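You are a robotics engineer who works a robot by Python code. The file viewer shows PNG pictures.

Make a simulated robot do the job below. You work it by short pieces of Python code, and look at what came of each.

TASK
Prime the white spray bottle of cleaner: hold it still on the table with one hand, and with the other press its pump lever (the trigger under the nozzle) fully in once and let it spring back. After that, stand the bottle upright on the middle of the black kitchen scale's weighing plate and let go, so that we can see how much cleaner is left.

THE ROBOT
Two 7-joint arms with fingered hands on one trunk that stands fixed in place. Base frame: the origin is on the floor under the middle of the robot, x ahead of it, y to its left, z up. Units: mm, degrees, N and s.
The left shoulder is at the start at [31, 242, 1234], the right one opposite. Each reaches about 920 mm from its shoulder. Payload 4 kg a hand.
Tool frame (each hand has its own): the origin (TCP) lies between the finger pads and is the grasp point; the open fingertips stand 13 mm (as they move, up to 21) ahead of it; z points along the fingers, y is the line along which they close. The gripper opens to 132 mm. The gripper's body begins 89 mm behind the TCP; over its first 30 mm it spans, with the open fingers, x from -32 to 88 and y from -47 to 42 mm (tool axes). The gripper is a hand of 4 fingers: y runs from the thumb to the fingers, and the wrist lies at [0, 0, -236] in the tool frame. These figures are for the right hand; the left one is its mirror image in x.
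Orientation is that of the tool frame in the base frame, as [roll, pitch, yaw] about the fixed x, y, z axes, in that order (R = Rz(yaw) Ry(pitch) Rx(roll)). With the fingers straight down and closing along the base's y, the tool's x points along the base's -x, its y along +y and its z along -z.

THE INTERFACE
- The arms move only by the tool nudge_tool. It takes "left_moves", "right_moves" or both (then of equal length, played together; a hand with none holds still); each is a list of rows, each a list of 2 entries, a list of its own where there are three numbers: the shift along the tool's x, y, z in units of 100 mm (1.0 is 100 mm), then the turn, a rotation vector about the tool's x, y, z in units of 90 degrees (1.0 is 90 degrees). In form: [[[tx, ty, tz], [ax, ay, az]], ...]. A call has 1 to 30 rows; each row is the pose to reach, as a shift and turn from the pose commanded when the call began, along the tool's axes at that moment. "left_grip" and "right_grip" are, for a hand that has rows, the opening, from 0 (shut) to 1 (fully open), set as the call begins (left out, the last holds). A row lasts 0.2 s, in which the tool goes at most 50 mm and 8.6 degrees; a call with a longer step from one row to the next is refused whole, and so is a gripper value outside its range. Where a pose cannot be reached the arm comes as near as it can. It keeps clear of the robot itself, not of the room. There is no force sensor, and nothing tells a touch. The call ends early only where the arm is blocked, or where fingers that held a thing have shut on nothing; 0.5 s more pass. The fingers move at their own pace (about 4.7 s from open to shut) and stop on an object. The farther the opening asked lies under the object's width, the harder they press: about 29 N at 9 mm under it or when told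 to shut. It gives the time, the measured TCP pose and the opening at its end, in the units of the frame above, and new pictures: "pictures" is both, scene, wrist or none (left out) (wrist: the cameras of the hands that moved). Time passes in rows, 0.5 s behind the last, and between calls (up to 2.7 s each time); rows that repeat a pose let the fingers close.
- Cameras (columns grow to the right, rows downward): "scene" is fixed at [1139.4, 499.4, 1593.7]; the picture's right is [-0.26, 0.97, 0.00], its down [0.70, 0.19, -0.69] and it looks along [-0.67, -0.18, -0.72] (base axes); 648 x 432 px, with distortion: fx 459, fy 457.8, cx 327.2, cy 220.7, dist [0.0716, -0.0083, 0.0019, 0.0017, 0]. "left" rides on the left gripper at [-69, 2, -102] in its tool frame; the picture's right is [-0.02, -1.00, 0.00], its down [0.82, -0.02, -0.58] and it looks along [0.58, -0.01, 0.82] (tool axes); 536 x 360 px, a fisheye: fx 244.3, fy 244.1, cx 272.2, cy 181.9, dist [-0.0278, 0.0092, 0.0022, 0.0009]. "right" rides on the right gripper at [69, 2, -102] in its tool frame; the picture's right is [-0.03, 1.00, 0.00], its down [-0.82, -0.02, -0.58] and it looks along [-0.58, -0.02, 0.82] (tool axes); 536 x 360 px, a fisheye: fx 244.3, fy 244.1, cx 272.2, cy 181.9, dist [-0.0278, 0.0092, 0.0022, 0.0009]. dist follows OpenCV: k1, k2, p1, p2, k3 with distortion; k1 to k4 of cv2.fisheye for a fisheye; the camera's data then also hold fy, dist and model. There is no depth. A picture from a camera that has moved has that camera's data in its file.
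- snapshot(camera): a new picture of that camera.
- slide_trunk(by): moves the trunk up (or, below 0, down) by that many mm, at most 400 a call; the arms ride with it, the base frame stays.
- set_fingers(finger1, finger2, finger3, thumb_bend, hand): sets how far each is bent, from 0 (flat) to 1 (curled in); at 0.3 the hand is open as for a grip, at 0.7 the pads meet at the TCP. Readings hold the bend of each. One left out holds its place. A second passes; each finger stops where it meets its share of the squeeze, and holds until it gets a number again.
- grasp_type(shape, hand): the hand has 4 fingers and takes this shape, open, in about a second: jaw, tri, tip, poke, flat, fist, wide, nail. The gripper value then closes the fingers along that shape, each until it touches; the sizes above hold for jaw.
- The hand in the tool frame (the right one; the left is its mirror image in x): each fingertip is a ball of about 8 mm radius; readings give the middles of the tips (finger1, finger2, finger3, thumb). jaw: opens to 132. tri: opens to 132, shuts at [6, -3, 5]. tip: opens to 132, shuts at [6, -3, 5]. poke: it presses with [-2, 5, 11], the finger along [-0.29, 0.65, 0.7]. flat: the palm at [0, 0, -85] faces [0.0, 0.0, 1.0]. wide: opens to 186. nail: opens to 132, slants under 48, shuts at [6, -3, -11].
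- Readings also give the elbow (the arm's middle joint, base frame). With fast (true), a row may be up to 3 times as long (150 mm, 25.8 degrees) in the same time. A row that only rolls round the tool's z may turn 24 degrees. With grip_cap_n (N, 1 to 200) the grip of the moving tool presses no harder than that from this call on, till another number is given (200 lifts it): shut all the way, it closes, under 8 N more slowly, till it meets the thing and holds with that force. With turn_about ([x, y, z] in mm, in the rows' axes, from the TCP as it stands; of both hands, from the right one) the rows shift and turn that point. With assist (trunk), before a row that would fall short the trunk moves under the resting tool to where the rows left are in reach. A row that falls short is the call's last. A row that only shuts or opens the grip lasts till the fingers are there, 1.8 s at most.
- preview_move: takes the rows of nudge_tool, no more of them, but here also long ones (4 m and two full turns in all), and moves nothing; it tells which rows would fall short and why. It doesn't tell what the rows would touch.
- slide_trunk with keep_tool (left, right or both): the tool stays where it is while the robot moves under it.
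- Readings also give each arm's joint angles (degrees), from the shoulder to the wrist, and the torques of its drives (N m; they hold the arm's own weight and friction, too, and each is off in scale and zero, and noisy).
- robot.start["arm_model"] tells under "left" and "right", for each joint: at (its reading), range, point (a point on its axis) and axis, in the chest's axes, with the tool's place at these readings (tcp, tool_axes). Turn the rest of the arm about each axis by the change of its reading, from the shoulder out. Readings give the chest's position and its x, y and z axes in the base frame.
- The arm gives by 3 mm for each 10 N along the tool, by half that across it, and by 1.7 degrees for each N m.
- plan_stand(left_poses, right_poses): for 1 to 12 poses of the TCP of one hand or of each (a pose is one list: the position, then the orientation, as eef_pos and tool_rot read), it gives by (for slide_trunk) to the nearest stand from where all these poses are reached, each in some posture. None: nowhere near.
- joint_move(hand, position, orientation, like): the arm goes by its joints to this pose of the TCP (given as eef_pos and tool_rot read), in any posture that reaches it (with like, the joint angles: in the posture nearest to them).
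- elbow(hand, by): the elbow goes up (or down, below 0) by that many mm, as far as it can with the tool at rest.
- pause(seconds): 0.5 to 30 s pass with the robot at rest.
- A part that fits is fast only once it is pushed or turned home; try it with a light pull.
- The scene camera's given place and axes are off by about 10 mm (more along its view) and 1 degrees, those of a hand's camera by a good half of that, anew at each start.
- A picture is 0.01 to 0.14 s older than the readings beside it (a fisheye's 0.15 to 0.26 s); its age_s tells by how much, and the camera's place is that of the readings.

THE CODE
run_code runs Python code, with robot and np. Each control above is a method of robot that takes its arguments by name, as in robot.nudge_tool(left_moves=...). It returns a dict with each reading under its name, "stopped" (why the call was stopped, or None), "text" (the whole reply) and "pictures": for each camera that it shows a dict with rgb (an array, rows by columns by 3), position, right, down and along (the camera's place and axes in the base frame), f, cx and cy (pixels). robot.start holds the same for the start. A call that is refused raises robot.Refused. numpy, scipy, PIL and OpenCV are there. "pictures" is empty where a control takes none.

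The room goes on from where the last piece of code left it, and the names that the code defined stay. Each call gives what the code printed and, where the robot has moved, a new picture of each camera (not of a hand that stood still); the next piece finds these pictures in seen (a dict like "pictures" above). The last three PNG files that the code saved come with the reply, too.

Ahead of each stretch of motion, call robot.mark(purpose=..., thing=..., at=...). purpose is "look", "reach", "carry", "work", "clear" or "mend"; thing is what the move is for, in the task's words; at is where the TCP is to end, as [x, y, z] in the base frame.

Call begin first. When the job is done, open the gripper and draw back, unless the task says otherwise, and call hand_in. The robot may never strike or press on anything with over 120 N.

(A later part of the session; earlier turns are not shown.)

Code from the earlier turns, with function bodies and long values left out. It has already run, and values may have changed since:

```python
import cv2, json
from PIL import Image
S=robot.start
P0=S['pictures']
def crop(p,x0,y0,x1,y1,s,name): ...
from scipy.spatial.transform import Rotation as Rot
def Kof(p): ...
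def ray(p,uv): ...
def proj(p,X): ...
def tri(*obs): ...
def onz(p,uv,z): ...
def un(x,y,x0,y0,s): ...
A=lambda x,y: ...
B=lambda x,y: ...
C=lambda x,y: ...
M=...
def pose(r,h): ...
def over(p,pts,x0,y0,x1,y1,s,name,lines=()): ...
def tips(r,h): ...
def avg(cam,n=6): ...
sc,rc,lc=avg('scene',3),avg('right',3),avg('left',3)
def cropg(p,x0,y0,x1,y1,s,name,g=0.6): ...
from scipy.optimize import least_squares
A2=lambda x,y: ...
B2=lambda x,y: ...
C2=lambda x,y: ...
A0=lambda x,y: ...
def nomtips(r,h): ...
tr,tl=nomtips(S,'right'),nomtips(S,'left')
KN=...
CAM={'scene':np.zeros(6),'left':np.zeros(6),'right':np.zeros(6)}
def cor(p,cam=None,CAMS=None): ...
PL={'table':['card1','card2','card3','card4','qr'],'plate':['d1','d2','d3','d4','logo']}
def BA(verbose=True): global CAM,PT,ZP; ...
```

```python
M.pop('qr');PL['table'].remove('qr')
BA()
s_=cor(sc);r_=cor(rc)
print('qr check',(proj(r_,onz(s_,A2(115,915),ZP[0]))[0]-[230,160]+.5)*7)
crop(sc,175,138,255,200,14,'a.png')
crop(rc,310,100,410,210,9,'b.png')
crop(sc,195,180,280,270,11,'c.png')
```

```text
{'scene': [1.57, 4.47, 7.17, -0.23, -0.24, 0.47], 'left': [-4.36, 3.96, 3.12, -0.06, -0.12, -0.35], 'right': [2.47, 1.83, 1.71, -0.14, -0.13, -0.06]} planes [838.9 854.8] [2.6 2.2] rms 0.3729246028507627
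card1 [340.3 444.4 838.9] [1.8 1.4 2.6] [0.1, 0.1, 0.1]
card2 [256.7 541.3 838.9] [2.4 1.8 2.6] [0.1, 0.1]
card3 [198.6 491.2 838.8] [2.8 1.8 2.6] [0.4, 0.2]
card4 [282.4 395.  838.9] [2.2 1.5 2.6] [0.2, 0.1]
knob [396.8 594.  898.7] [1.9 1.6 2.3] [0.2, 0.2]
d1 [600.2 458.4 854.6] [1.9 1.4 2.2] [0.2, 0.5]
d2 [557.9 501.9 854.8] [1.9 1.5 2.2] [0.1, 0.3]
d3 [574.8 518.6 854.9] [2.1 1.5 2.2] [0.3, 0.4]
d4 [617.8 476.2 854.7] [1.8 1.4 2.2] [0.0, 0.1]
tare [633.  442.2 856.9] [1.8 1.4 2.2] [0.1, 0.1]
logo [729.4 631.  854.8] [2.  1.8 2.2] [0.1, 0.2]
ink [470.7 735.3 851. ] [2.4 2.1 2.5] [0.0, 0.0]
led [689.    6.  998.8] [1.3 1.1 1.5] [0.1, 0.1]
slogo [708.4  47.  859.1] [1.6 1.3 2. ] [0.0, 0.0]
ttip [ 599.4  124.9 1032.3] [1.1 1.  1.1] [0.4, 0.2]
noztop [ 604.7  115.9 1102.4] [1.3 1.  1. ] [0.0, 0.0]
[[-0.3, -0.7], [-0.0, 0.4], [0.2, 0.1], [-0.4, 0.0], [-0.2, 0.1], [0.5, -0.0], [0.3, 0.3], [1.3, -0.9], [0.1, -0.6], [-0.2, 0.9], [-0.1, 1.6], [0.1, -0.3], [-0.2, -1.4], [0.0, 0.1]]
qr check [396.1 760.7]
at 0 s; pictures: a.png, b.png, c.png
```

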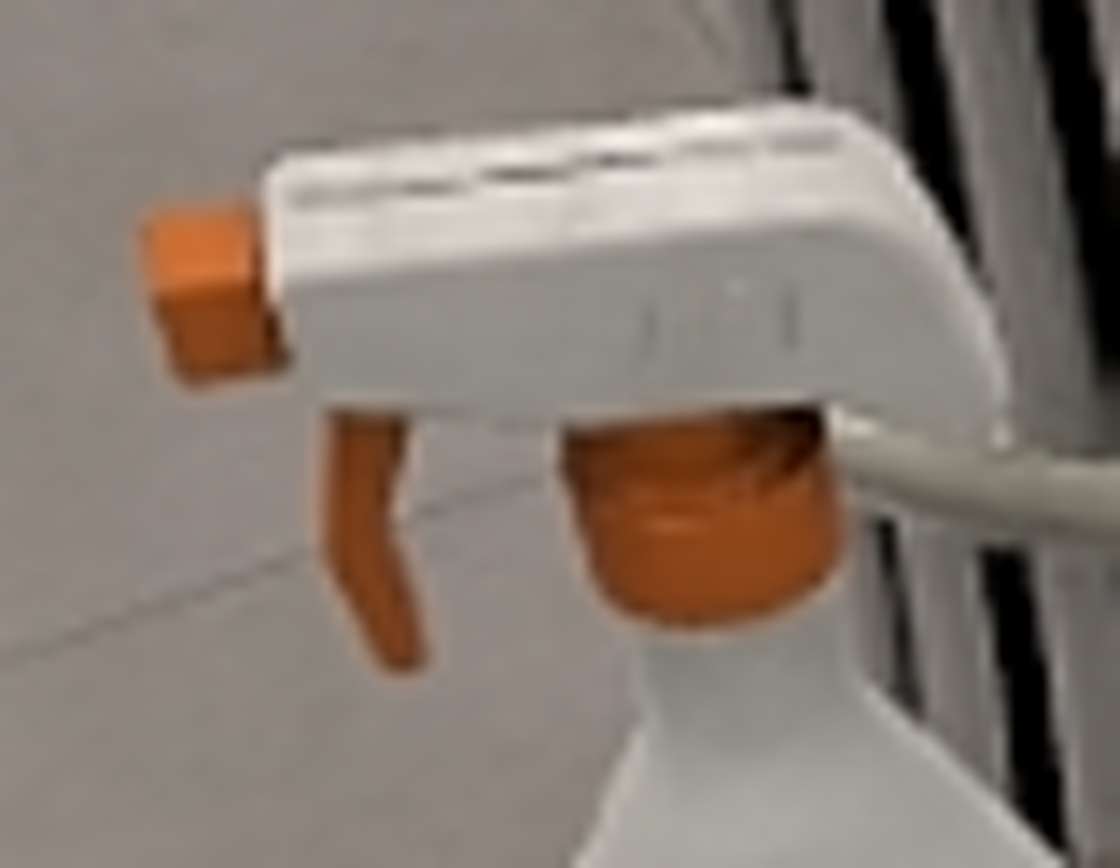

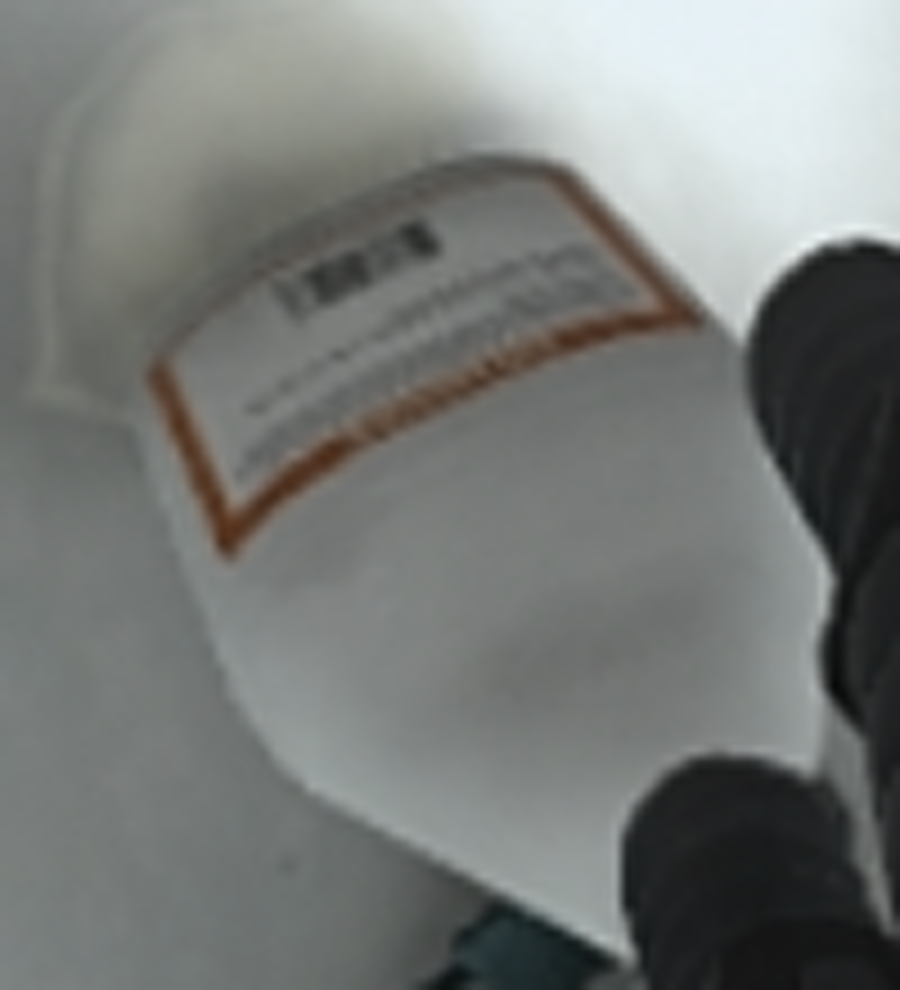

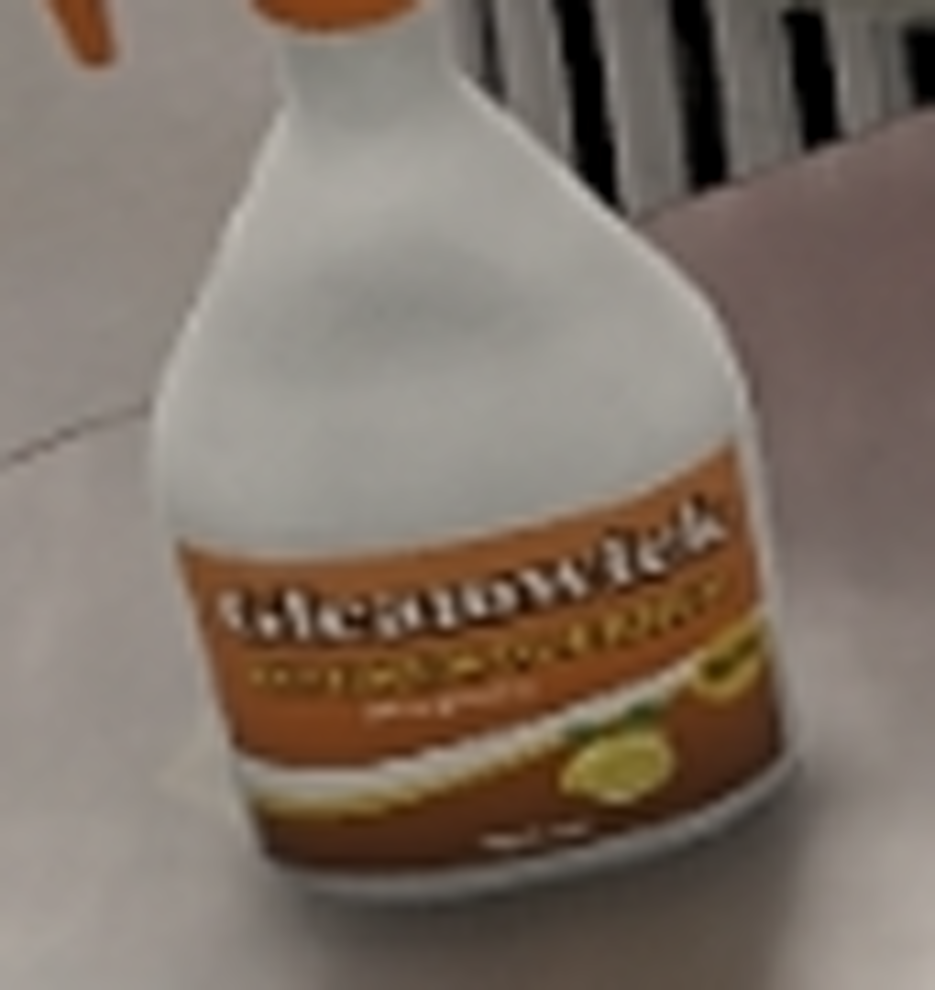

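```python
Ah=lambda x,y:un(x,y,175,138,14);Bb=lambda x,y:un(x,y,310,100,9);Cb=lambda x,y:un(x,y,195,180,11)
def bf(x):
    c=np.array([x[0],x[1],0]);n=np.array([np.cos(x[2]),np.sin(x[2]),0]);m=np.cross([0,0,1],n);return c,n,m
def f(x):
    c,n,m=bf(x);a,b,z1,z2=x[3:7];Z=np.array([0,0,1.]);r=[]
    for p,uv,sa,sb,z in [(s_,Cb(174,541),1,1,z2),(s_,Cb(734,437),-1,1,z2),(s_,Cb(786,748),-1,1,z1),(s_,Cb(264,855),1,1,z1),
                         (r_,Bb(227,560),1,-1,z2),(r_,Bb(705,322),-1,-1,z2),(r_,Bb(147,368),1,-1,z1),(r_,Bb(565,170),-1,-1,z1)]:
        r+=list(proj(p,c+sa*a*n+sb*b*m+z*Z)[0]-uv)
    r+=[(PT['ttip']-c)@m/3,(PT['noztop']-c)@m/1.5]
    # top edge of head is horizontal
    e1=onz(s_,Ah(290,283),1106);e2=onz(s_,Ah(800,225),1106);r+=[(e1-e2)@m/2]
    return r
o=least_squares(f,[580,165,-1.1,45,15,845,915]);print(o.x,np.degrees(o.x[2]),o.fun)
bc,bn,bm=bf(o.x);Z=np.array([0,0,1.])
def onpl(p,uv,off=0):
    o_,d=ray(p,uv);X=o_+d*((bc+off*bm-o_)@bm)/(d@bm);return np.array([(X-bc)@bn,X[2]])
for nm,uv,off in [('noz front top',Ah(153,295),8),('noz front bot',Ah(185,387),8),('head front top',Ah(283,285),12),('head front bot',Ah(305,395),12),('head bot',Ah(560,428),12),('head bot2',Ah(825,403),12),('head tail',Ah(1000,450),12),
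 ('trig top f',Ah(330,415),6),('trig top b',Ah(408,418),6),('trig knee f',Ah(325,560),0),('trig knee b',Ah(395,530),0),('trig tip f',Ah(385,672),6),('trig tip b',Ah(428,668),6),
 ('collar L',Ah(585,550),0),('collar R',Ah(845,520),0),('collar bot',Ah(715,630),17),('collar step',Ah(690,520),17),('neck L',Ah(640,700),0),('neck R',Ah(855,670),0),('sh L',Cb(160,385),0),('sh R',Cb(712,305),0),('body L',Cb(150,480),0),('body R',Cb(752,400),0)]:
    print(nm,onpl(s_,uv,off))
for nm,uv,off in [('trig top f',B2(1003,655),-6),('trig top b',B2(1048,617),-6),('knee f',B2(922,535),0),('knee b',B2(980,540),0),('tip f',B2(917,445),-6),('tip b',B2(942,435),-6)]:
    print('R',nm,onpl(r_,uv,off))
# scale plate edges
def line(a,b): return np.cross([*a[:2],1],[*b[:2],1])
zp=ZP[1]
E=[line(onz(s_,A(70,582),zp),onz(s_,A(310,463),zp)),line(onz(s_,A(385,475),zp),onz(s_,A(690,795),zp)),line(onz(s_,A(680,870),zp),onz(s_,A(410,1032),zp)),line(onz(s_,A(320,1015),zp),onz(s_,A(50,643),zp))]
cs=np.array([(lambda v:v[:2]/v[2])(np.cross(E[i],E[(i+1)%4])) for i in range(4)]);print(cs,cs.mean(0),np.linalg.norm(cs-np.roll(cs,1,0),axis=1))
print('scanner',tri((s_,A2(437,135)),(r_,B2(560,632))),tri((s_,A2(318,207)),(r_,B2(440,770))),tri((s_,A2(320,68)),(r_,B2(180,545))))
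print('printer',tri((s_,A2(655,433)),(r_,B2(972,512))),[onz(s_,A2(*u),ZP[0]) for u in [(848,870),(1112,720)]])
```

```text
[576.3 159.   -1.1  46.6  17.4 849.5 927.1] -60.36025940106264 [ 2.2  2.1 -0.9  2.3 -1.4 -0.6  1.1 -1.1 -0.6  2.1  2.5  1.2 -1.3 -0.1
 -0.3 -1.4  1.1  2.3 -2.3]
noz front top [  57.7 1100.2]
noz front bot [  57.2 1086. ]
head front top [  42.5 1101.7]
head front bot [  43.5 1085. ]
head bot [  15.2 1073.6]
head bot2 [ -16.8 1070.6]
head tail [ -36.9 1058.5]
trig top f [  41.9 1076.7]
trig top b [  33.  1074.2]
trig knee f [  47.8 1049.4]
trig knee b [  38.6 1052.3]
trig tip f [  43.9 1034.7]
trig tip b [  38.6 1034.1]
collar L [  16.4 1044. ]
collar R [ -16.3 1041.6]
collar bot [   2.3 1041.5]
collar step [   2.3 1059.9]
neck L [  14.2 1017.5]
neck R [ -13.6 1016.1]
sh L [ 46.3 955.2]
sh R [-49.8 949.6]
body L [ 52.4 932.6]
body R [-54.2 923.9]
R trig top f [  40.9 1084.1]
R trig top b [  32.9 1081.1]
R knee f [  47.1 1052.8]
R knee b [  38.7 1058.4]
R tip f [  42.7 1040.1]
R tip b [  38.4 1040.3]
[[496.7 539.4]
 [677.6 716.2]
 [815.4 573.1]
 [638.4 398.3]] [657.  556.7] [200.  253.  198.7 248.7]
scanner (array([687.7,  73.9, 997.5]), [0.8, 0.8]) (array([737.6,  49.3, 999.1]), [0.4, 0.4]) (array([659.9,  -2.5, 993.5]), [2.7, 2.7])
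printer (array([755.4, 200. , 915.1]), [8.3, 8.3]) [array([885.7, 319.3, 838.9]), array([800.1, 405.5, 838.9])]
at 0 s; pictures: none, as the robot has not moved
```

```python
print('table corners',[onz(s_,u,838) for u in [(466,118),(647,246),(647,276),(0,296),(400,430)]])
print('wall foot',onz(s_,(467,116),0),'cab',onz(s_,(387,147),0))
cropg(sc,340,245,530,410,6,'a.png',0.5)
AM=S['arm_model']
def chest(r): return np.array(r['chest position'],float),np.array(r['chest axes'],float).T
def fk(h,q,r=S,full=False):
    a=AM[h];R=np.eye(3);t=np.zeros(3);pts=[]
    for i in range(7):
        p=np.array(a['point'][i]);pts.append(R@p+t)
        Ri=Rot.from_rotvec(np.array(a['axis'][i])*np.radians(q[i]-a['at'][i])).as_matrix()
        t=t+R@(p-Ri@p);R=R@Ri
    c,Rc=chest(r);T=c+Rc@(R@np.array(a['tcp'])+t);RR=Rc@R@np.array(a['tool_axes']).T
    return (T,RR,np.array([c+Rc@p for p in pts])) if full else (T,RR)
for h in ['left','right']: print(fk(h,S[h+'_joint angles'],full=True))
def eul(R): return Rot.from_matrix(R).as_euler('xyz',degrees=True)
def RL(head,pitch=0):
    a,b=np.radians([head,pitch]);z=np.array([np.cos(a)*np.cos(b),np.sin(a)*np.cos(b),-np.sin(b)]);y=np.array([-np.sin(a),np.cos(a),0]);return np.stack([np.cross(y,z),y,z],1)
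def rows(cur,poses):
    t0,R0=cur
    return [[(R0.T@(t-t0)/100).tolist(),(Rot.from_matrix(R0.T@R).as_rotvec(degrees=True)/90).tolist()] for t,R in poses]
CUR={h:pose(S,h) for h in ['left','right']}
G=np.array([581,161,1043.]);Rg=RL(-63)
r=robot.preview_move(left_moves=rows(CUR['left'],[(G-110*Rg[:,2],Rg),(G,Rg),(G+[0,0,60],Rg),(np.array([657,557,1100.]),RL(-20)),(np.array([657,557,1060.]),RL(-20))]));print(r['text'])
```

```text
table corners [array([-30.7, 589. , 838. ]), array([358.3, 967.4, 838. ]), array([441.4, 952.2, 838. ]), array([ 796.7, -241.6,  838. ]), array([856.4, 535.8, 838. ])]
wall foot [-1362.7   692.6     0. ] cab [-951.7  282.1    0. ]
(array([ 357.9,  438.6, 1164.9]), array([[-1., -0.,  0.],
       [-0.,  1., -0.],
       [-0., -0., -1.]]), array([[  30.4,  169.9, 1233.4],
       [  30.4,  241.9, 1233.3],
       [  44.8,  347. , 1235.3],
       [ 105.1,  588.3, 1254.9],
       [ 196.2,  558. , 1306.4],
       [ 357.5,  438.7, 1401.2],
       [ 357.6,  438.7, 1346.3]]))
(array([ 469.1,   19.3, 1122.6]), array([[-1., -0., -0.],
       [-0.,  1., -0.],
       [ 0., -0., -1.]]), array([[  30.5, -170.9, 1233.4],
       [  30.5, -242.9, 1233.4],
       [ 135.3, -258.5, 1226.9],
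       [ 384.5, -267.4, 1224.6],
       [ 432.4, -178.9, 1266.3],
       [ 469.3,   19.4, 1358.9],
       [ 469.2,   19.4, 1304. ]]))
left hand would fall short: row 1 (row 1: joint 7 at its end (1 is at the shoulder); short by 54.0 mm and 21.0 degrees; another posture of the arm reaches the last pose; with assist the robot looks for a place from which the rows are in reach)
left fingertips at the last pose, as now bent (base frame): [[686.0, 625.0, 1079.0], [686.0, 625.0, 1043.0], [635.0, 486.0, 1043.0], [635.0, 486.0, 1079.0]]
at 0 s; pictures: scene, a.png
```

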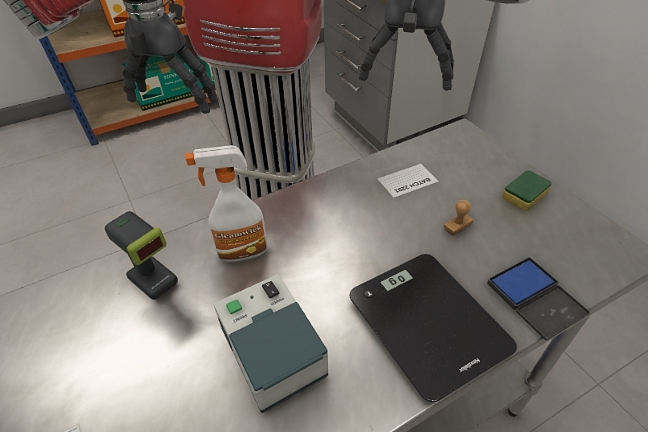

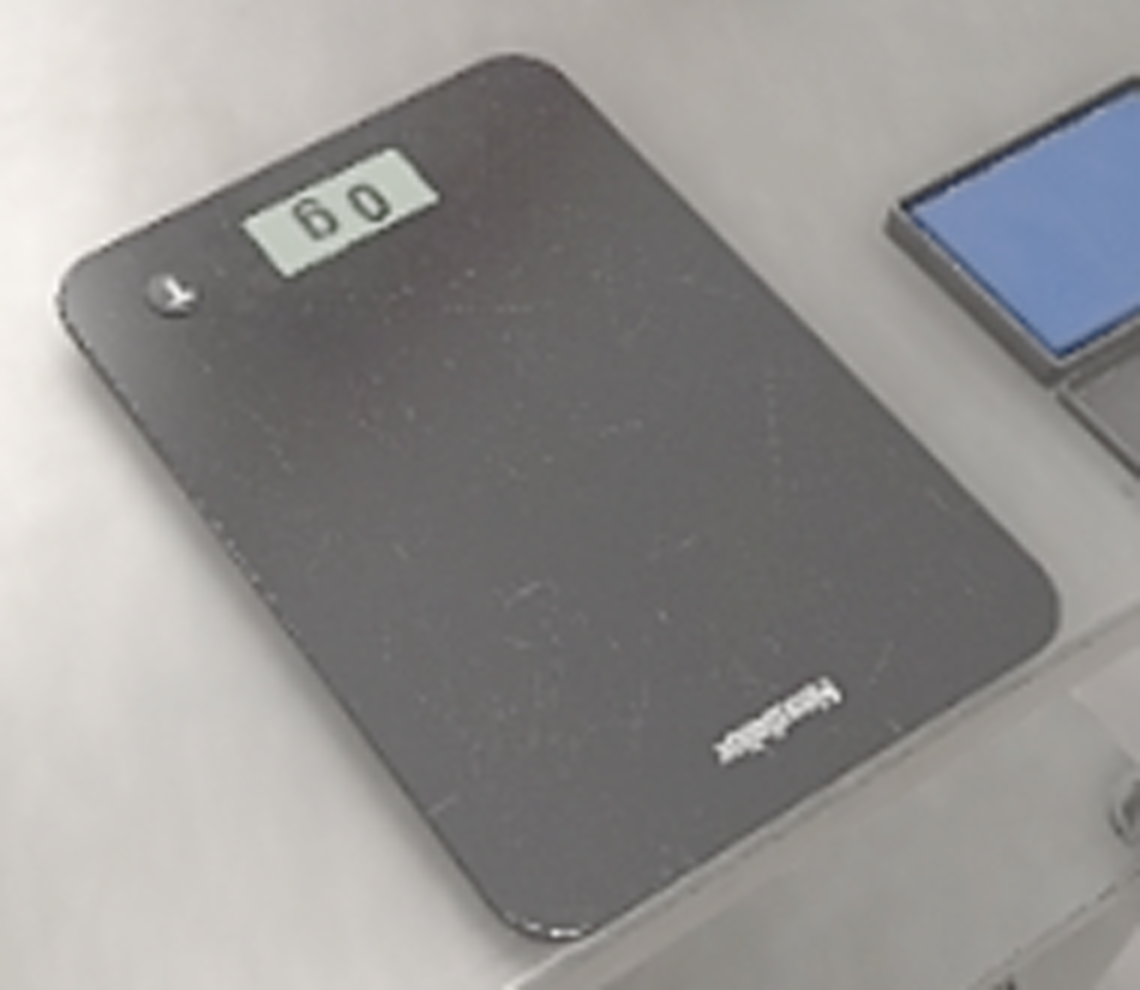

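```python
def ik(h,t,R,q0,r=S,w=0.02,ez=None,lim=True):
    lo,hi=np.array(AM[h]['range']).T
    if not lim: lo=lo.copy();hi=hi.copy();lo[[4,6]]=-400;hi[[4,6]]=400
    q0=np.clip(q0,lo+.1,hi-.1)
    def f(q):
        T,RR,P=fk(h,q,r,True)
        e=[T-t,3*Rot.from_matrix(R.T@RR).as_rotvec(degrees=True),w*(q-q0)]
        if ez is not None: e.append([0.1*(P[3][2]-ez)])
        return np.concatenate(e)
    o=least_squares(f,q0,bounds=(lo,hi));return o.x,round(float(np.linalg.norm(o.fun[:6])),1),fk(h,o.x,r,True)[2][3]
ql=np.array(S['left_joint angles']);qr=np.array(S['right_joint angles'])
for nm,t,R in [('pre',G-110*Rg[:,2],Rg),('grasp',G,Rg),('scale-20',np.array([657,557,1060.]),RL(-20)),('scale-35',np.array([657,557,1060.]),RL(-35))]:
    for ez in [1250,1180,1110,1040,990]:
        print(nm,ez,ik('left',t,R,ql,ez=ez,lim=False))
```

```text
pre 1250 (array([ 105.9,   67.9, -140.5,   98.1,   41.4,   50. , -233.9]), 0.1, array([ 183. ,  562.2, 1245.3]))
pre 1180 (array([  65.8,   74.1,  -88.9,   98.1,   16.4,   42.6, -215.5]), 0.1, array([ 143.3,  573.7, 1177.1]))
pre 1110 (array([  28.3,   68.3,  -40.8,   98.1,  -10.6,   41.9, -194.5]), 0.1, array([ 116.5,  563. , 1108.8]))
pre 1040 (array([  14.4,   55.9,  -15.2,   98.1,  -36.4,   47.9, -175.1]), 0.0, array([ 101.7,  530.3, 1039.1]))
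pre 990 (array([  11.7,   44.7,   -2.4,   98.1,  -52.9,   56.5, -164.1]), 0.0, array([101. , 490. , 989.4]))
grasp 1250 (array([ 101.1,   53.5, -135.3,   96.4,   57.5,   43.9, -244.1]), 0.1, array([ 258.8,  513.3, 1246. ]))
grasp 1180 (array([  77.5,   60.5, -101.1,   96.4,   30.1,   32.9, -225.9]), 0.1, array([ 222.4,  534.9, 1175.8]))
grasp 1110 (array([  51.2,   58.9,  -65.4,   96.4,   -4.8,   29.7, -198.9]), 0.1, array([ 194.1,  530.4, 1106.8]))
grasp 1040 (array([  32.9,   50.3,  -37.1,   96.4,  -38.6,   35.2, -173.5]), 0.1, array([ 173.1,  502.2, 1038.6]))
grasp 990 (array([  25.1,   40.4,  -20.6,   96.4,  -58.3,   44.3, -160.9]), 0.0, array([163.5, 463. , 989.6]))
scale-20 1250 (array([ 107.9,   68.9, -147. ,   70.3, -109.8,  -45.9,  -56.8]), 0.1, array([ 174.9,  565.9, 1246.4]))
scale-20 1180 (array([  64.8,   75.5,  -84. ,   70.2, -141.7,  -33.3,  -42.8]), 0.1, array([ 136.5,  576.7, 1181.3]))
scale-20 1110 (array([  29.5,   68.2,  -30.7,   70.2, -182.7,  -29. ,  -17. ]), 0.1, array([ 120.2,  564.4, 1115.3]))
scale-20 1040 (array([  21.2,   54.2,   -1.3,   70.2, -226.7,  -35.7,    9.7]), 0.1, array([ 126.1,  528.4, 1046.8]))
scale-20 990 (array([  24.1,   40.5,   17.6,   70.2, -255. ,  -48.7,   20.5]), 0.1, array([154.4, 478.9, 999.9]))
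scale-35 1250 (array([  97.4,   60. , -147. ,   47.2,   59.2,   67.6, -216.8]), 0.5, array([ 223.,  540., 1224.]))
scale-35 1180 (array([  73.5,   66.4,  -95.3,   46.9,   24.2,   58.9, -205.5]), 0.1, array([ 189.6,  553.9, 1175.5]))
scale-35 1110 (array([  44.6,   60.1,  -34.1,   46.8,  -20. ,   58.3, -187.5]), 0.1, array([ 177.3,  540. , 1108.7]))
scale-35 1040 (array([  40.6,   40.2,   19.7,   47. ,  -76.4,   74.5, -171.7]), 0.1, array([ 215.7,  478.1, 1043.9]))
scale-35 990 (array([  43. ,   35. ,   31.3,   47.8,  -89.7,   80.1, -170.5]), 1.1, array([ 232.8,  458. , 1037.5]))
at 0 s; pictures: none, as the robot has not moved
```

```python
FL=np.diag([-1.,-1,1])
Rg=RL(-63)@FL
r=robot.preview_move(left_moves=rows(CUR['left'],[(G-100*Rg[:,2],Rg),(G,Rg),(G+[0,0,60],Rg),(np.array([657,557,1100.]),RL(-20)@FL),(np.array([657,557,1060.]),RL(-20)@FL)]));print(r['text'])
robot.mark(purpose='reach',thing='pump lever of the spray bottle',at=[612,100,1048])
last=robot.grasp_type(shape='poke',hand='right');print(last['text'])
p=robot.snapshot(camera='scene')['pictures']['scene'];cropg(p,100,0,240,130,7,'a.png',0.6)
```

```text
every row is in reach
left fingertips at the last pose, as now bent (base frame): [[635.0, 486.0, 1043.0], [635.0, 486.0, 1079.0], [686.0, 625.0, 1079.0], [686.0, 625.0, 1043.0]]
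time: 1.6
left_eef_pos: [360.1, 438.2, 1163.0]
left_tool_rot: [179.9, -0.1, -179.9]
left_finger_gap: 132.2
left_shape: jaw
left_bend: [0.3, 0.3, 0.3, 0.3]
left_fingertips: [[-18.1, 73.5, 4.1], [18.3, 74.2, 5.4], [18.1, -73.7, 4.2], [-18.7, -74.0, 5.1]]
left_joint angles: [100.3, 82.1, -69.2, 115.2, -75.8, 115.2, -53.4]
left_joint torques: [11.75, -2.78, 5.89, -1.34, 0.1, -0.09, 0.05]
left_elbow: [106.7, 586.7, 1255.2]
right_eef_pos: [471.6, 20.5, 1121.7]
right_tool_rot: [-180.0, -0.1, -179.8]
right_finger_gap: 0.3
right_shape: poke
right_bend: [0.79, 0.81, 0.81, 0.32]
right_fingertips: [[18.2, 12.0, -29.7], [-17.2, 10.8, -30.8], [-18.0, -10.3, -30.8], [0.8, -1.4, 4.0]]
right_joint angles: [88.9, 8.5, -64.7, 89.6, 86.0, -114.7, -10.6]
right_joint torques: [20.31, -0.6, 9.8, 1.35, -0.01, -0.28, 0.09]
right_elbow: [385.9, -267.0, 1223.7]
trunk travel left (down, up): [-460.0, 295.0]
chest position: [11.4, -0.4, 1232.7]
chest axes: [[0.9991, 0.0003, -0.0435], [-0.0003, 1.0, -0.0001], [0.0435, 0.0001, 0.9991]]
at 2 s; pictures: scene, right, a.png
```

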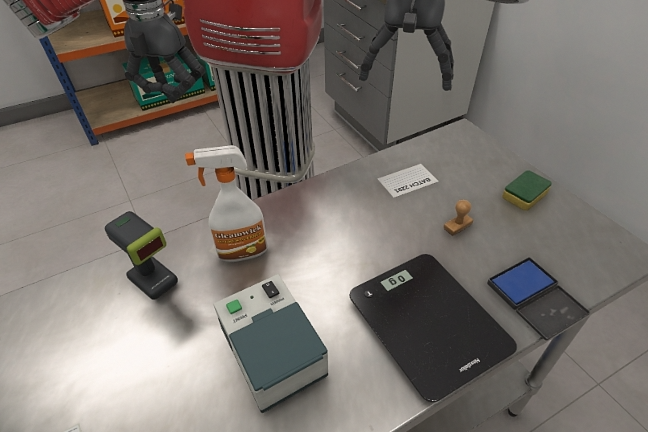

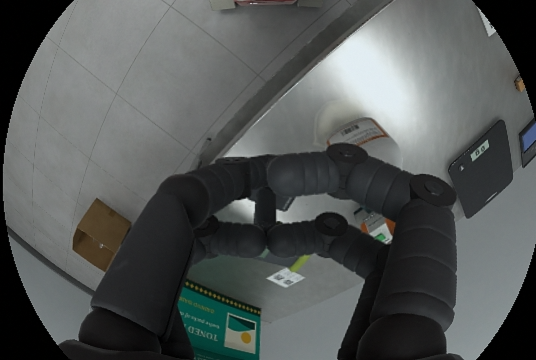

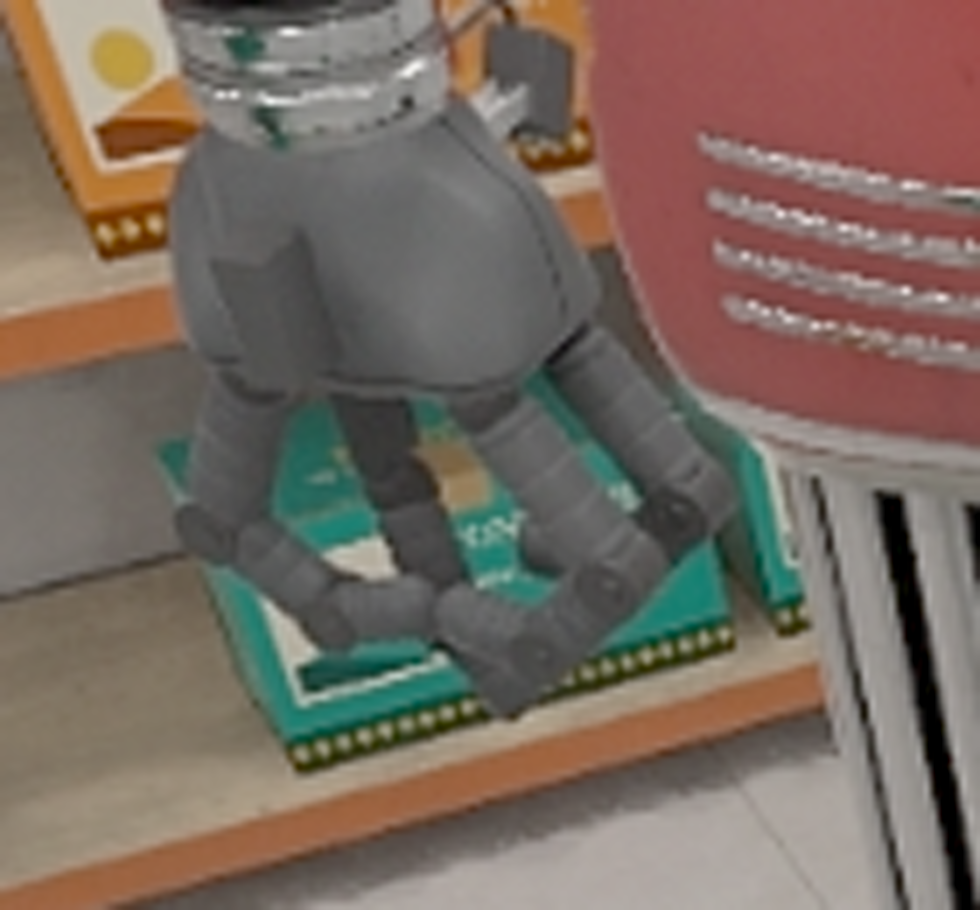

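```python
bc=np.array([581.,161,0]);yaw=-63.
def setb(c,y):
    global bc,bn,bm,yaw
    yaw=y;bc=np.array([c[0],c[1],0.]);bn=np.array([np.cos(np.radians(y)),np.sin(np.radians(y)),0]);bm=np.cross(Z,bn)
setb(bc,yaw)
def BP(a,b,z): return bc+a*bn+b*bm+z*Z
def seg(a,b,r,n=6): return [(*(np.array(a)+(np.array(b)-np.array(a))*s),r) for s in np.linspace(0,1,n)]
def body(sx):
    o=[(x,y,z,10) for x in(-25,0,25) for y in(-37,0,37) for z in(-95,-130,-165)]+[(x*sx,y,z,5) for x in(55,83) for y in(-9,11) for z in(-94,-125)]
    return o+seg((0,0,-180),(0,0,-236),48,3)
POKE=body(1)
for sx,sy in[(1,1),(-1,1),(-1,-1)]:
    P=[(18*sx,38*sy,-92),(18*sx,58*sy,-46),(18*sx,33*sy,-27),(18*sx,11*sy,-30)]
    POKE+=seg(P[0],P[1],11)+seg(P[1],P[2],10)+seg(P[2],P[3],9)
POKE+=seg((18,-38,-92),(14,-32,-42),11)+seg((14,-32,-42),(7,-15,-11),10)+seg((7,-15,-11),(.8,-1.4,4),8)
POKE=np.array(POKE)
def JAW(g):
    o=body(-1);y=g/2+8
    for sx in(1,-1):
        for sy in(1,-1): o+=seg((18*sx,38*sy,-92),(18*sx,y*sy,-15),11)+seg((18*sx,y*sy,-15),(18*sx,y*sy,12),8)
    return np.array(o)
def sdbox(P,c,ax,h):
    d=np.abs((P-c)@ax)-h;return np.linalg.norm(np.maximum(d,0),axis=1)+np.minimum(d.max(1),0)
def clear(model,t,R):
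    P=t+model[:,:3]@R.T;ax=np.stack([bn,bm,Z],1);a=np.radians(65);sa=np.array([[np.cos(a),np.sin(a),0],[-np.sin(a),np.cos(a),0],[0,0,1]]).T
    O={'noz':(BP(50,0,1094),ax,[8,8,8]),'head':(BP(3,0,1090),ax,[41,13,17]),'body':(BP(0,0,900),ax,[54,32,70]),'scan':(np.array([700,30,920]),sa,[50,36,85])}
    return {k:round(float((sdbox(P,*v)-model[:,3]).min())) for k,v in O.items()}
for hd,pt in[(90,10),(100,10),(100,20),(105,5)]:
    R=RL(hd,pt)
    print(hd,pt,clear(POKE,BP(40,0,1048),R),clear(POKE,BP(100,0,1048),R),ik('right',BP(65,0,1048),R,qr,ez=1150))
def ease(n):
    s=np.arange(1,n+1)/n;a=0.25;v=1/(1-a)
    return np.where(s<a,v*s**2/(2*a),np.where(s>1-a,1-v*(1-s)**2/(2*a),v*(s-a/2)))
def path(cur,t,R,n,ctrl=()):
    from math import comb
    P=[cur[0],*ctrl,t];k=len(P)-1;rv=Rot.from_matrix(cur[1].T@R).as_rotvec()
    return [(sum(comb(k,i)*s**i*(1-s)**(k-i)*np.array(P[i],float) for i in range(k+1)),cur[1]@Rot.from_rotvec(rv*s).as_matrix()) for s in ease(n)]
Rp=RL(98,10)
pl=path(CUR['left'],BP(-90,0,1043),Rg,24,[BP(-170,0,1060)]);pr=path(CUR['right'],BP(100,0,1048),Rp,24,[[580,10,1075]])
for i in range(0,24,3): print(clear(JAW(132),*pl[i+2]),clear(POKE,*pr[i+2]))
print(robot.preview_move(left_moves=rows(CUR['left'],pl+[(BP(3,0,1043),Rg)]),right_moves=rows(CUR['right'],pr+[(BP(35,0,1048),Rp)]))['text'])
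```

```text
90 10 {'noz': 9, 'head': 8, 'body': 56, 'scan': 31} {'noz': 48, 'head': 51, 'body': 77, 'scan': 26} (array([  69.9,   19. ,  -73.2,   64.7,  144.1,  -47.7, -172. ]), 1.2, array([ 351.6, -330.2, 1109.9]))
100 10 {'noz': 9, 'head': 10, 'body': 56, 'scan': 12} {'noz': 47, 'head': 51, 'body': 80, 'scan': 17} (array([  65.5,    7.8,  -52.3,   47.9,  125.8,  -71.6, -172. ]), 1.8, array([ 354.3, -266.7, 1089.8]))
100 20 {'noz': 4, 'head': 5, 'body': 61, 'scan': 16} {'noz': 48, 'head': 52, 'body': 79, 'scan': 29} (array([  77.1,   12.4,  -76.2,   51.2,  140.3,  -64. , -171.6]), 0.1, array([ 371.7, -289.6, 1147.1]))
105 5 {'noz': 12, 'head': 13, 'body': 53, 'scan': -1} {'noz': 47, 'head': 51, 'body': 80, 'scan': 8} (array([  59.7,   -6.2,  -13.5,   39.4,   92. ,  -90.7, -172. ]), 8.7, array([ 341.9, -197.7, 1069.1]))
{'noz': 303, 'head': 224, 'body': 265, 'scan': 412} {'noz': 116, 'head': 109, 'body': 183, 'scan': 192}
{'noz': 253, 'head': 173, 'body': 221, 'scan': 359} {'noz': 103, 'head': 99, 'body': 162, 'scan': 163}
{'noz': 201, 'head': 121, 'body': 176, 'scan': 300} {'noz': 89, 'head': 87, 'body': 139, 'scan': 128}
{'noz': 163, 'head': 83, 'body': 139, 'scan': 254} {'noz': 76, 'head': 79, 'body': 119, 'scan': 98}
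{'noz': 138, 'head': 59, 'body': 109, 'scan': 221} {'noz': 61, 'head': 67, 'body': 104, 'scan': 68}
{'noz': 130, 'head': 59, 'body': 86, 'scan': 198} {'noz': 51, 'head': 57, 'body': 92, 'scan': 39}
{'noz': 130, 'head': 64, 'body': 67, 'scan': 186} {'noz': 48, 'head': 53, 'body': 83, 'scan': 28}
{'noz': 131, 'head': 66, 'body': 65, 'scan': 183} {'noz': 47, 'head': 51, 'body': 80, 'scan': 19}
every row is in reach
left fingertips at the last pose, as now bent (base frame): [[517.0, 120.0, 1027.0], [517.0, 120.0, 1063.0], [649.0, 187.0, 1063.0], [649.0, 187.0, 1027.0]]
right fingertips at the last pose, as now bent (base frame): [[588.0, 94.0, 1037.0], [589.0, 100.0, 1072.0], [609.0, 103.0, 1072.0], [596.0, 132.0, 1047.0]]
at 2 s; pictures: scene
```

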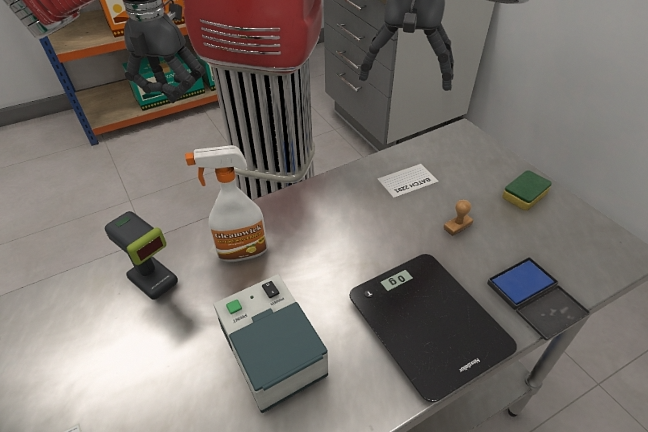

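```python
def RR(h,p,ro): return RL(h,p)@Rot.from_euler('z',ro,degrees=True).as_matrix()
TH=np.array([.5,-1,4.5]);td=np.array([-.16,.35,.92])
for hd,pt in[(90,5),(90,12),(97,12)]:
  for ro in[-180,-30,-15,0,15,30]:
    R=RR(hd,pt,ro);q=ik('right',BP(65,0,1047),R,qr,ez=1180)
    print(hd,pt,ro,clear(POKE,BP(36,0,1047)-R@TH,R),clear(POKE,BP(90,0,1047)-R@TH,R)['scan'],q[0],q[1],'ang',round(np.degrees(np.arccos(-(R@td)@bn))))
```

```text
90 5 -180 {'noz': 13, 'head': 9, 'body': 52, 'scan': 21} 17 [ 73.2  19.4 -83.1  62.6 164.  -46.5  -6.1] 1.0 ang 50
90 5 -30 {'noz': 3, 'head': 12, 'body': 36, 'scan': 1} 6 [  85.    18.4 -107.    62.7   15.6   46.4  -53.5] 0.0 ang 9
90 5 -15 {'noz': 9, 'head': 14, 'body': 45, 'scan': 16} 15 [  49.9    5.1  -29.9   65.9  100.5  -66.6 -172. ] 9.8 ang 6
90 5 0 {'noz': 12, 'head': 12, 'body': 54, 'scan': 23} 20 [  63.2   16.7  -62.5   63.3  137.8  -51.3 -172. ] 3.2 ang 9
90 5 15 {'noz': 11, 'head': 10, 'body': 57, 'scan': 20} 13 [  73.2   19.5  -83.2   62.7  164.   -46.5 -171.1] 1.0 ang 14
90 5 30 {'noz': 8, 'head': 9, 'body': 52, 'scan': 24} 7 [  73.2   19.5  -83.2   62.7  164.   -46.5 -156.1] 1.0 ang 20
90 12 -180 {'noz': 9, 'head': 7, 'body': 57, 'scan': 30} 22 [ 79.7  20.2 -90.9  65.  164.  -43.6  -1.6] 0.4 ang 52
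90 12 -30 {'noz': -2, 'head': 9, 'body': 42, 'scan': 4} 12 [  53.7   10.9  -39.5   74.1   95.5  -60.9 -172. ] 24.6 ang 14
90 12 -15 {'noz': 4, 'head': 11, 'body': 49, 'scan': 19} 22 [  60.2   14.3  -51.7   66.6  115.6  -56.5 -172. ] 5.3 ang 10
90 12 0 {'noz': 8, 'head': 8, 'body': 58, 'scan': 35} 28 [  73.2   19.7  -78.2   65.3  147.1  -46.1 -172. ] 1.7 ang 8
90 12 15 {'noz': 7, 'head': 7, 'body': 60, 'scan': 32} 22 [  79.7   20.2  -90.9   65.   164.   -43.5 -166.6] 0.4 ang 11
90 12 30 {'noz': 3, 'head': 5, 'body': 57, 'scan': 34} 17 [  79.7   20.2  -90.9   65.   164.   -43.5 -151.6] 0.4 ang 16
97 12 -180 {'noz': 9, 'head': 7, 'body': 56, 'scan': 29} 21 [ 79.8  15.3 -90.   53.9 164.  -56.5  -3.9] 0.4 ang 46
97 12 -30 {'noz': -3, 'head': 10, 'body': 42, 'scan': -5} 0 [  54.1    7.3  -34.5   70.7   92.9  -69.3 -172. ] 38.6 ang 14
97 12 -15 {'noz': 4, 'head': 11, 'body': 49, 'scan': 4} 12 [  55.8    3.1  -29.8   59.1   97.   -76.1 -172. ] 11.8 ang 9
97 12 0 {'noz': 8, 'head': 9, 'body': 58, 'scan': 22} 21 [  69.9   13.5  -66.9   54.5  137.5  -61.4 -172. ] 2.1 ang 5
97 12 15 {'noz': 5, 'head': 8, 'body': 60, 'scan': 26} 21 [  79.8   15.3  -90.1   54.   164.   -56.5 -168.9] 0.4 ang 6
97 12 30 {'noz': 2, 'head': 5, 'body': 57, 'scan': 25} 16 [  79.8   15.3  -90.1   54.   164.   -56.5 -153.9] 0.4 ang 11
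at 2 s; pictures: none, as the robot has not moved
```

```python
Rp=RR(92,7,0);Tp=BP(92,0,1048)-Rp@TH
pr=path(CUR['right'],Tp,Rp,24,[[580,10,1080]])
q=qr.copy()
for i,(t,R) in enumerate(pr):
    q,e,el=ik('right',t,R,q,w=0.1)
    if i%3==2: print(q,e,el,clear(POKE,t,R))
qe=ik('right',Tp,Rp,np.array([85,18,-107,63,15,46,-23.]),ez=1170)[0];print(qe)
for s in np.linspace(0,1,11):
    t,R=fk('right',qr+(qe-qr)*s);print(t,np.round(R[:,2]*10),clear(POKE,t,R))
print(robot.preview_move(right_moves=rows(CUR['right'],pr+[(BP(25,0,1047)-Rp@TH,Rp)]))['text'])
print(robot.preview_move(right_moves=rows(CUR['right'],pr+[(Tp,RR(92,7,-60))]))['text'])
```

```text
[  88.1   10.1  -64.4   91.1   83.6 -111.6  -15. ] 0.0 [ 383.5 -277.6 1219.6] {'noz': 116, 'head': 109, 'body': 183, 'scan': 192}
[  84.4   15.8  -62.9   96.9   78.  -101.7  -26.7] 0.0 [ 376.8 -312.6 1198.7] {'noz': 103, 'head': 99, 'body': 163, 'scan': 165}
[ 77.6  22.6 -60.1 101.6  73.1 -86.6 -43.7] 0.0 [ 360.1 -353.7 1162.1] {'noz': 90, 'head': 88, 'body': 140, 'scan': 132}
[ 69.5  26.9 -56.4 101.2  73.5 -70.4 -64.7] 0.1 [ 338.3 -379.8 1121.5] {'noz': 76, 'head': 79, 'body': 121, 'scan': 101}
[ 61.4  26.7 -51.5  94.6  82.9 -57.6 -93.7] 0.1 [ 320.4 -380.3 1081.4] {'noz': 59, 'head': 66, 'body': 105, 'scan': 72}
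[  55.    20.1  -43.6   80.9   98.8  -57.1 -130.3] 0.1 [ 313.6 -344.3 1044.8] {'noz': 48, 'head': 54, 'body': 93, 'scan': 42}
[  54.4   12.   -37.6   65.   109.1  -65.4 -157.1] 0.1 [ 321.2 -297.8 1037.2] {'noz': 44, 'head': 49, 'body': 81, 'scan': 28}
[  55.5    8.9  -35.9   58.   111.9  -69.4 -165.6] 0.0 [ 327.  -279.9 1041.8] {'noz': 44, 'head': 47, 'body': 75, 'scan': 23}
[  82.8   19.7 -100.5   58.     3.3   52.4  -15.4]
[ 469.1   19.3 1122.6] [ -0.  -0. -10.] {'noz': 121, 'head': 114, 'body': 193, 'scan': 204}
[ 531.8   57.1 1102.1] [  2.   2. -10.] {'noz': 57, 'head': 51, 'body': 134, 'scan': 149}
[ 599.6   81.8 1095.1] [ 4.  3. -9.] {'noz': 16, 'head': 14, 'body': 115, 'scan': 107}
[ 662.8   95.1 1100.4] [ 5.  4. -7.] {'noz': 19, 'head': 21, 'body': 126, 'scan': 87}
[ 712.9  101.2 1114.3] [ 7.  5. -5.] {'noz': 24, 'head': 27, 'body': 138, 'scan': 93}
[ 744.2  104.5 1130.6] [ 7.  6. -4.] {'noz': 28, 'head': 42, 'body': 132, 'scan': 96}
[ 754.2  107.8 1142.3] [ 7.  7. -2.] {'noz': 48, 'head': 61, 'body': 130, 'scan': 75}
[ 743.5  110.9 1142.3] [ 6.  8. -1.] {'noz': 58, 'head': 60, 'body': 122, 'scan': 57}
[ 715.   110.4 1126.4] [ 4.  9. -0.] {'noz': 26, 'head': 35, 'body': 113, 'scan': 34}
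[ 672.8  100.4 1093.9] [ 2. 10. -0.] {'noz': 27, 'head': 40, 'body': 107, 'scan': 4}
[ 621.9   74.6 1049. ] [-0. 10. -1.] {'noz': 44, 'head': 47, 'body': 75, 'scan': 23}
every row is in reach
right fingertips at the last pose, as now bent (base frame): [[579.0, 101.0, 1035.0], [581.0, 104.0, 1071.0], [601.0, 105.0, 1071.0], [591.0, 137.0, 1048.0]]
right hand would fall short: row 25 (row 25: joint 7 at its end (1 is at the shoulder); short by 1.0 mm and 54.0 degrees; another posture of the arm reaches the last pose; with assist the robot looks for a place from which the rows are in reach)
right fingertips at the last pose, as now bent (base frame): [[631.0, 41.0, 1035.0], [601.0, 42.0, 1054.0], [611.0, 44.0, 1071.0], [622.0, 77.0, 1050.0]]
at 2 s; pictures: scene
```

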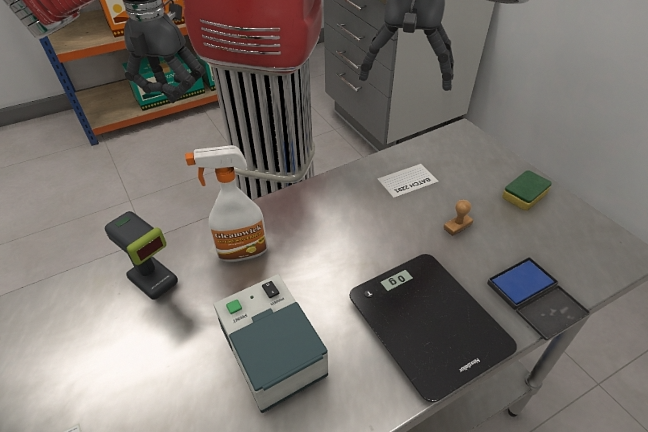

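```python
rc2=robot.snapshot(camera='right')['pictures']['right'];rc2['cam']='right';r2=cor(rc2)
print(onz(r_,(166,269),838),onz(r_,(261,309),838))
Rp=RR(92,7,5);Tp=BP(92,0,1048)-Rp@TH
pr=path(CUR['right'],Tp,Rp,24,[[580,10,1080]]);print(clear(POKE,*pr[-1]))
print(robot.preview_move(left_moves=rows(CUR['left'],pl+[(BP(3,0,1043),Rg)]),right_moves=rows(CUR['right'],pr+[(BP(25,0,1047)-Rp@TH,Rp)]))['text'])
cropg(rc2,0,0,536,360,2,'a.png',0.7)
```

```text
[ 999.2 -316.4  838. ] [1246.5  -36.7  838. ]
{'noz': 44, 'head': 47, 'body': 77, 'scan': 21}
every row is in reach
left fingertips at the last pose, as now bent (base frame): [[517.0, 120.0, 1027.0], [517.0, 120.0, 1063.0], [649.0, 187.0, 1063.0], [649.0, 187.0, 1027.0]]
right fingertips at the last pose, as now bent (base frame): [[578.0, 101.0, 1036.0], [583.0, 104.0, 1072.0], [603.0, 105.0, 1070.0], [591.0, 137.0, 1048.0]]
at 2 s; pictures: scene, a.png
```

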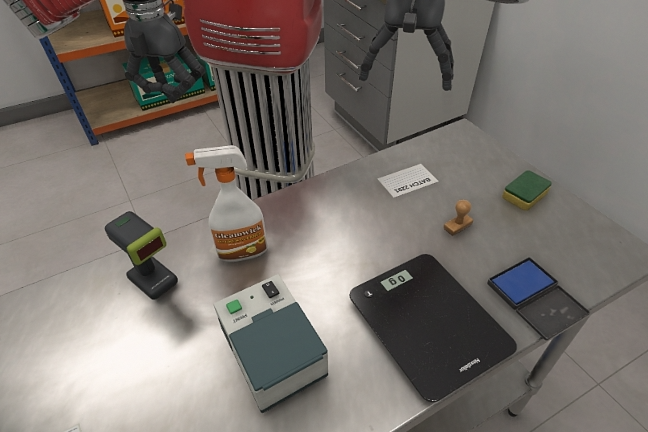

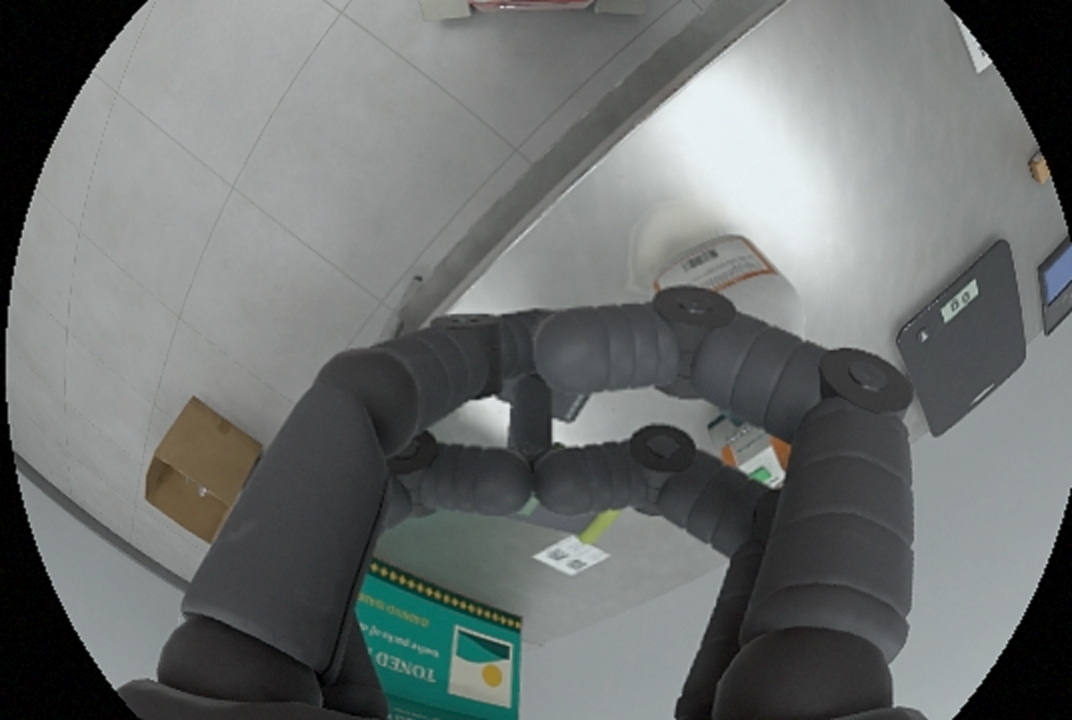

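```python
def go(left=None,right=None,**kw):
    global last
    a={}
    if left: a['left_moves']=rows(CUR['left'],left)
    if right: a['right_moves']=rows(CUR['right'],right)
    last=robot.nudge_tool(**a,**kw)
    for h,p in(('left',left),('right',right)):
        if p: CUR[h]=p[-1] if not last['stopped'] else pose(last,h)
    print(last['text'])
    for h in CUR:
        t,R=pose(last,h);print(h,'err',t-CUR[h][0],Rot.from_matrix(R@CUR[h][1].T).as_rotvec(degrees=True))
    return last
print(min(min(clear(JAW(75),*p).values()) for p in pl))
robot.mark(purpose='reach',thing='white spray bottle',at=pl[-1][0].tolist())
go(pl,pr,left_grip=0.56);
```

```text
45
time: 7.5
left_eef_pos: [538.9, 241.7, 1046.3]
left_tool_rot: [151.0, -90.0, -34.2]
left_finger_gap: 74.1
left_shape: jaw
left_bend: [0.48, 0.48, 0.48, 0.48]
left_fingertips: [[-17.7, 43.7, 4.7], [18.0, 43.3, 5.2], [17.9, -45.3, 5.1], [-17.3, -44.8, 5.8]]
left_joint angles: [51.2, 71.6, -70.0, 99.0, 6.7, 38.9, -27.9]
left_joint torques: [16.13, 11.95, 6.92, 2.21, 0.5, 0.46, 0.06]
left_elbow: [142.3, 568.8, 1150.6]
right_eef_pos: [620.8, 72.8, 1049.8]
right_tool_rot: [142.9, 81.2, -125.7]
right_finger_gap: 0.3
right_shape: poke
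right_bend: [0.8, 0.81, 0.81, 0.31]
right_fingertips: [[18.1, 11.4, -33.0], [-18.4, 10.4, -32.3], [-18.0, -11.3, -32.8], [0.1, 0.5, 5.3]]
right_joint angles: [56.1, 11.0, -39.5, 59.6, 115.4, -67.1, -160.3]
right_joint torques: [22.19, 0.06, 7.54, 6.33, 0.83, -0.07, 0.1]
right_elbow: [328.6, -288.4, 1045.9]
left joints allow a turn about the tool's z of: [200.0, -220.0]
right joints allow a turn about the tool's z of: [350.0, -10.0]
trunk travel left (down, up): [-460.0, 295.0]
chest position: [12.4, -0.7, 1234.3]
chest axes: [[0.9991, 0.0001, -0.0433], [-0.0001, 1.0, 0.0], [0.0433, 0.0, 0.9991]]
left err [-1.2  0.5  3.3] [-0.   0.  -0.2]
right err [-1.2 -1.8  0.7] [-0.   0.3 -0.3]
at 7 s; pictures: scene, right, left
```

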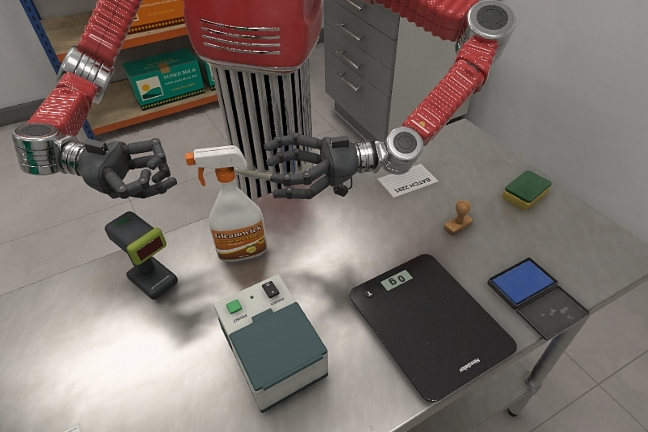

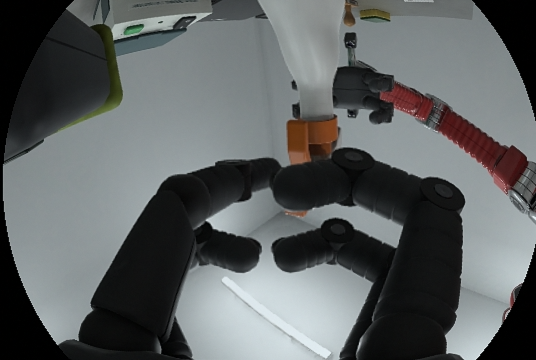

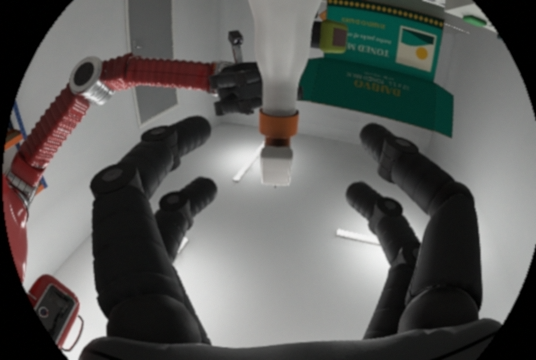

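```python
def snap(c):
    p=robot.snapshot(camera=c)['pictures'][c];p['cam']=c;return p
s1,l1,r1=snap('scene'),snap('left'),snap('right');last1=last
def circ(r,z): return [BP(r*np.cos(a),r*np.sin(a),z) for a in np.linspace(0,2*np.pi,25)]
def lines(): return [circ(16.4,1041),circ(16.4,1060),circ(14,1017),[BP(41,6,1082),BP(47.5,6,1052),BP(43,6,1035),BP(43,-6,1035),BP(47.5,-6,1052),BP(41,-6,1082)]]
over(cor(l1),[],230,70,330,200,8,'a.png',lines())
over(cor(r1),[],265,75,365,225,8,'b.png',lines())
over(cor(s1),np.vstack([tips(last,'left'),tips(last,'right')]),130,125,300,215,7,'c.png',lines())
```

```text
at 7 s; pictures: a.png, b.png, c.png
```

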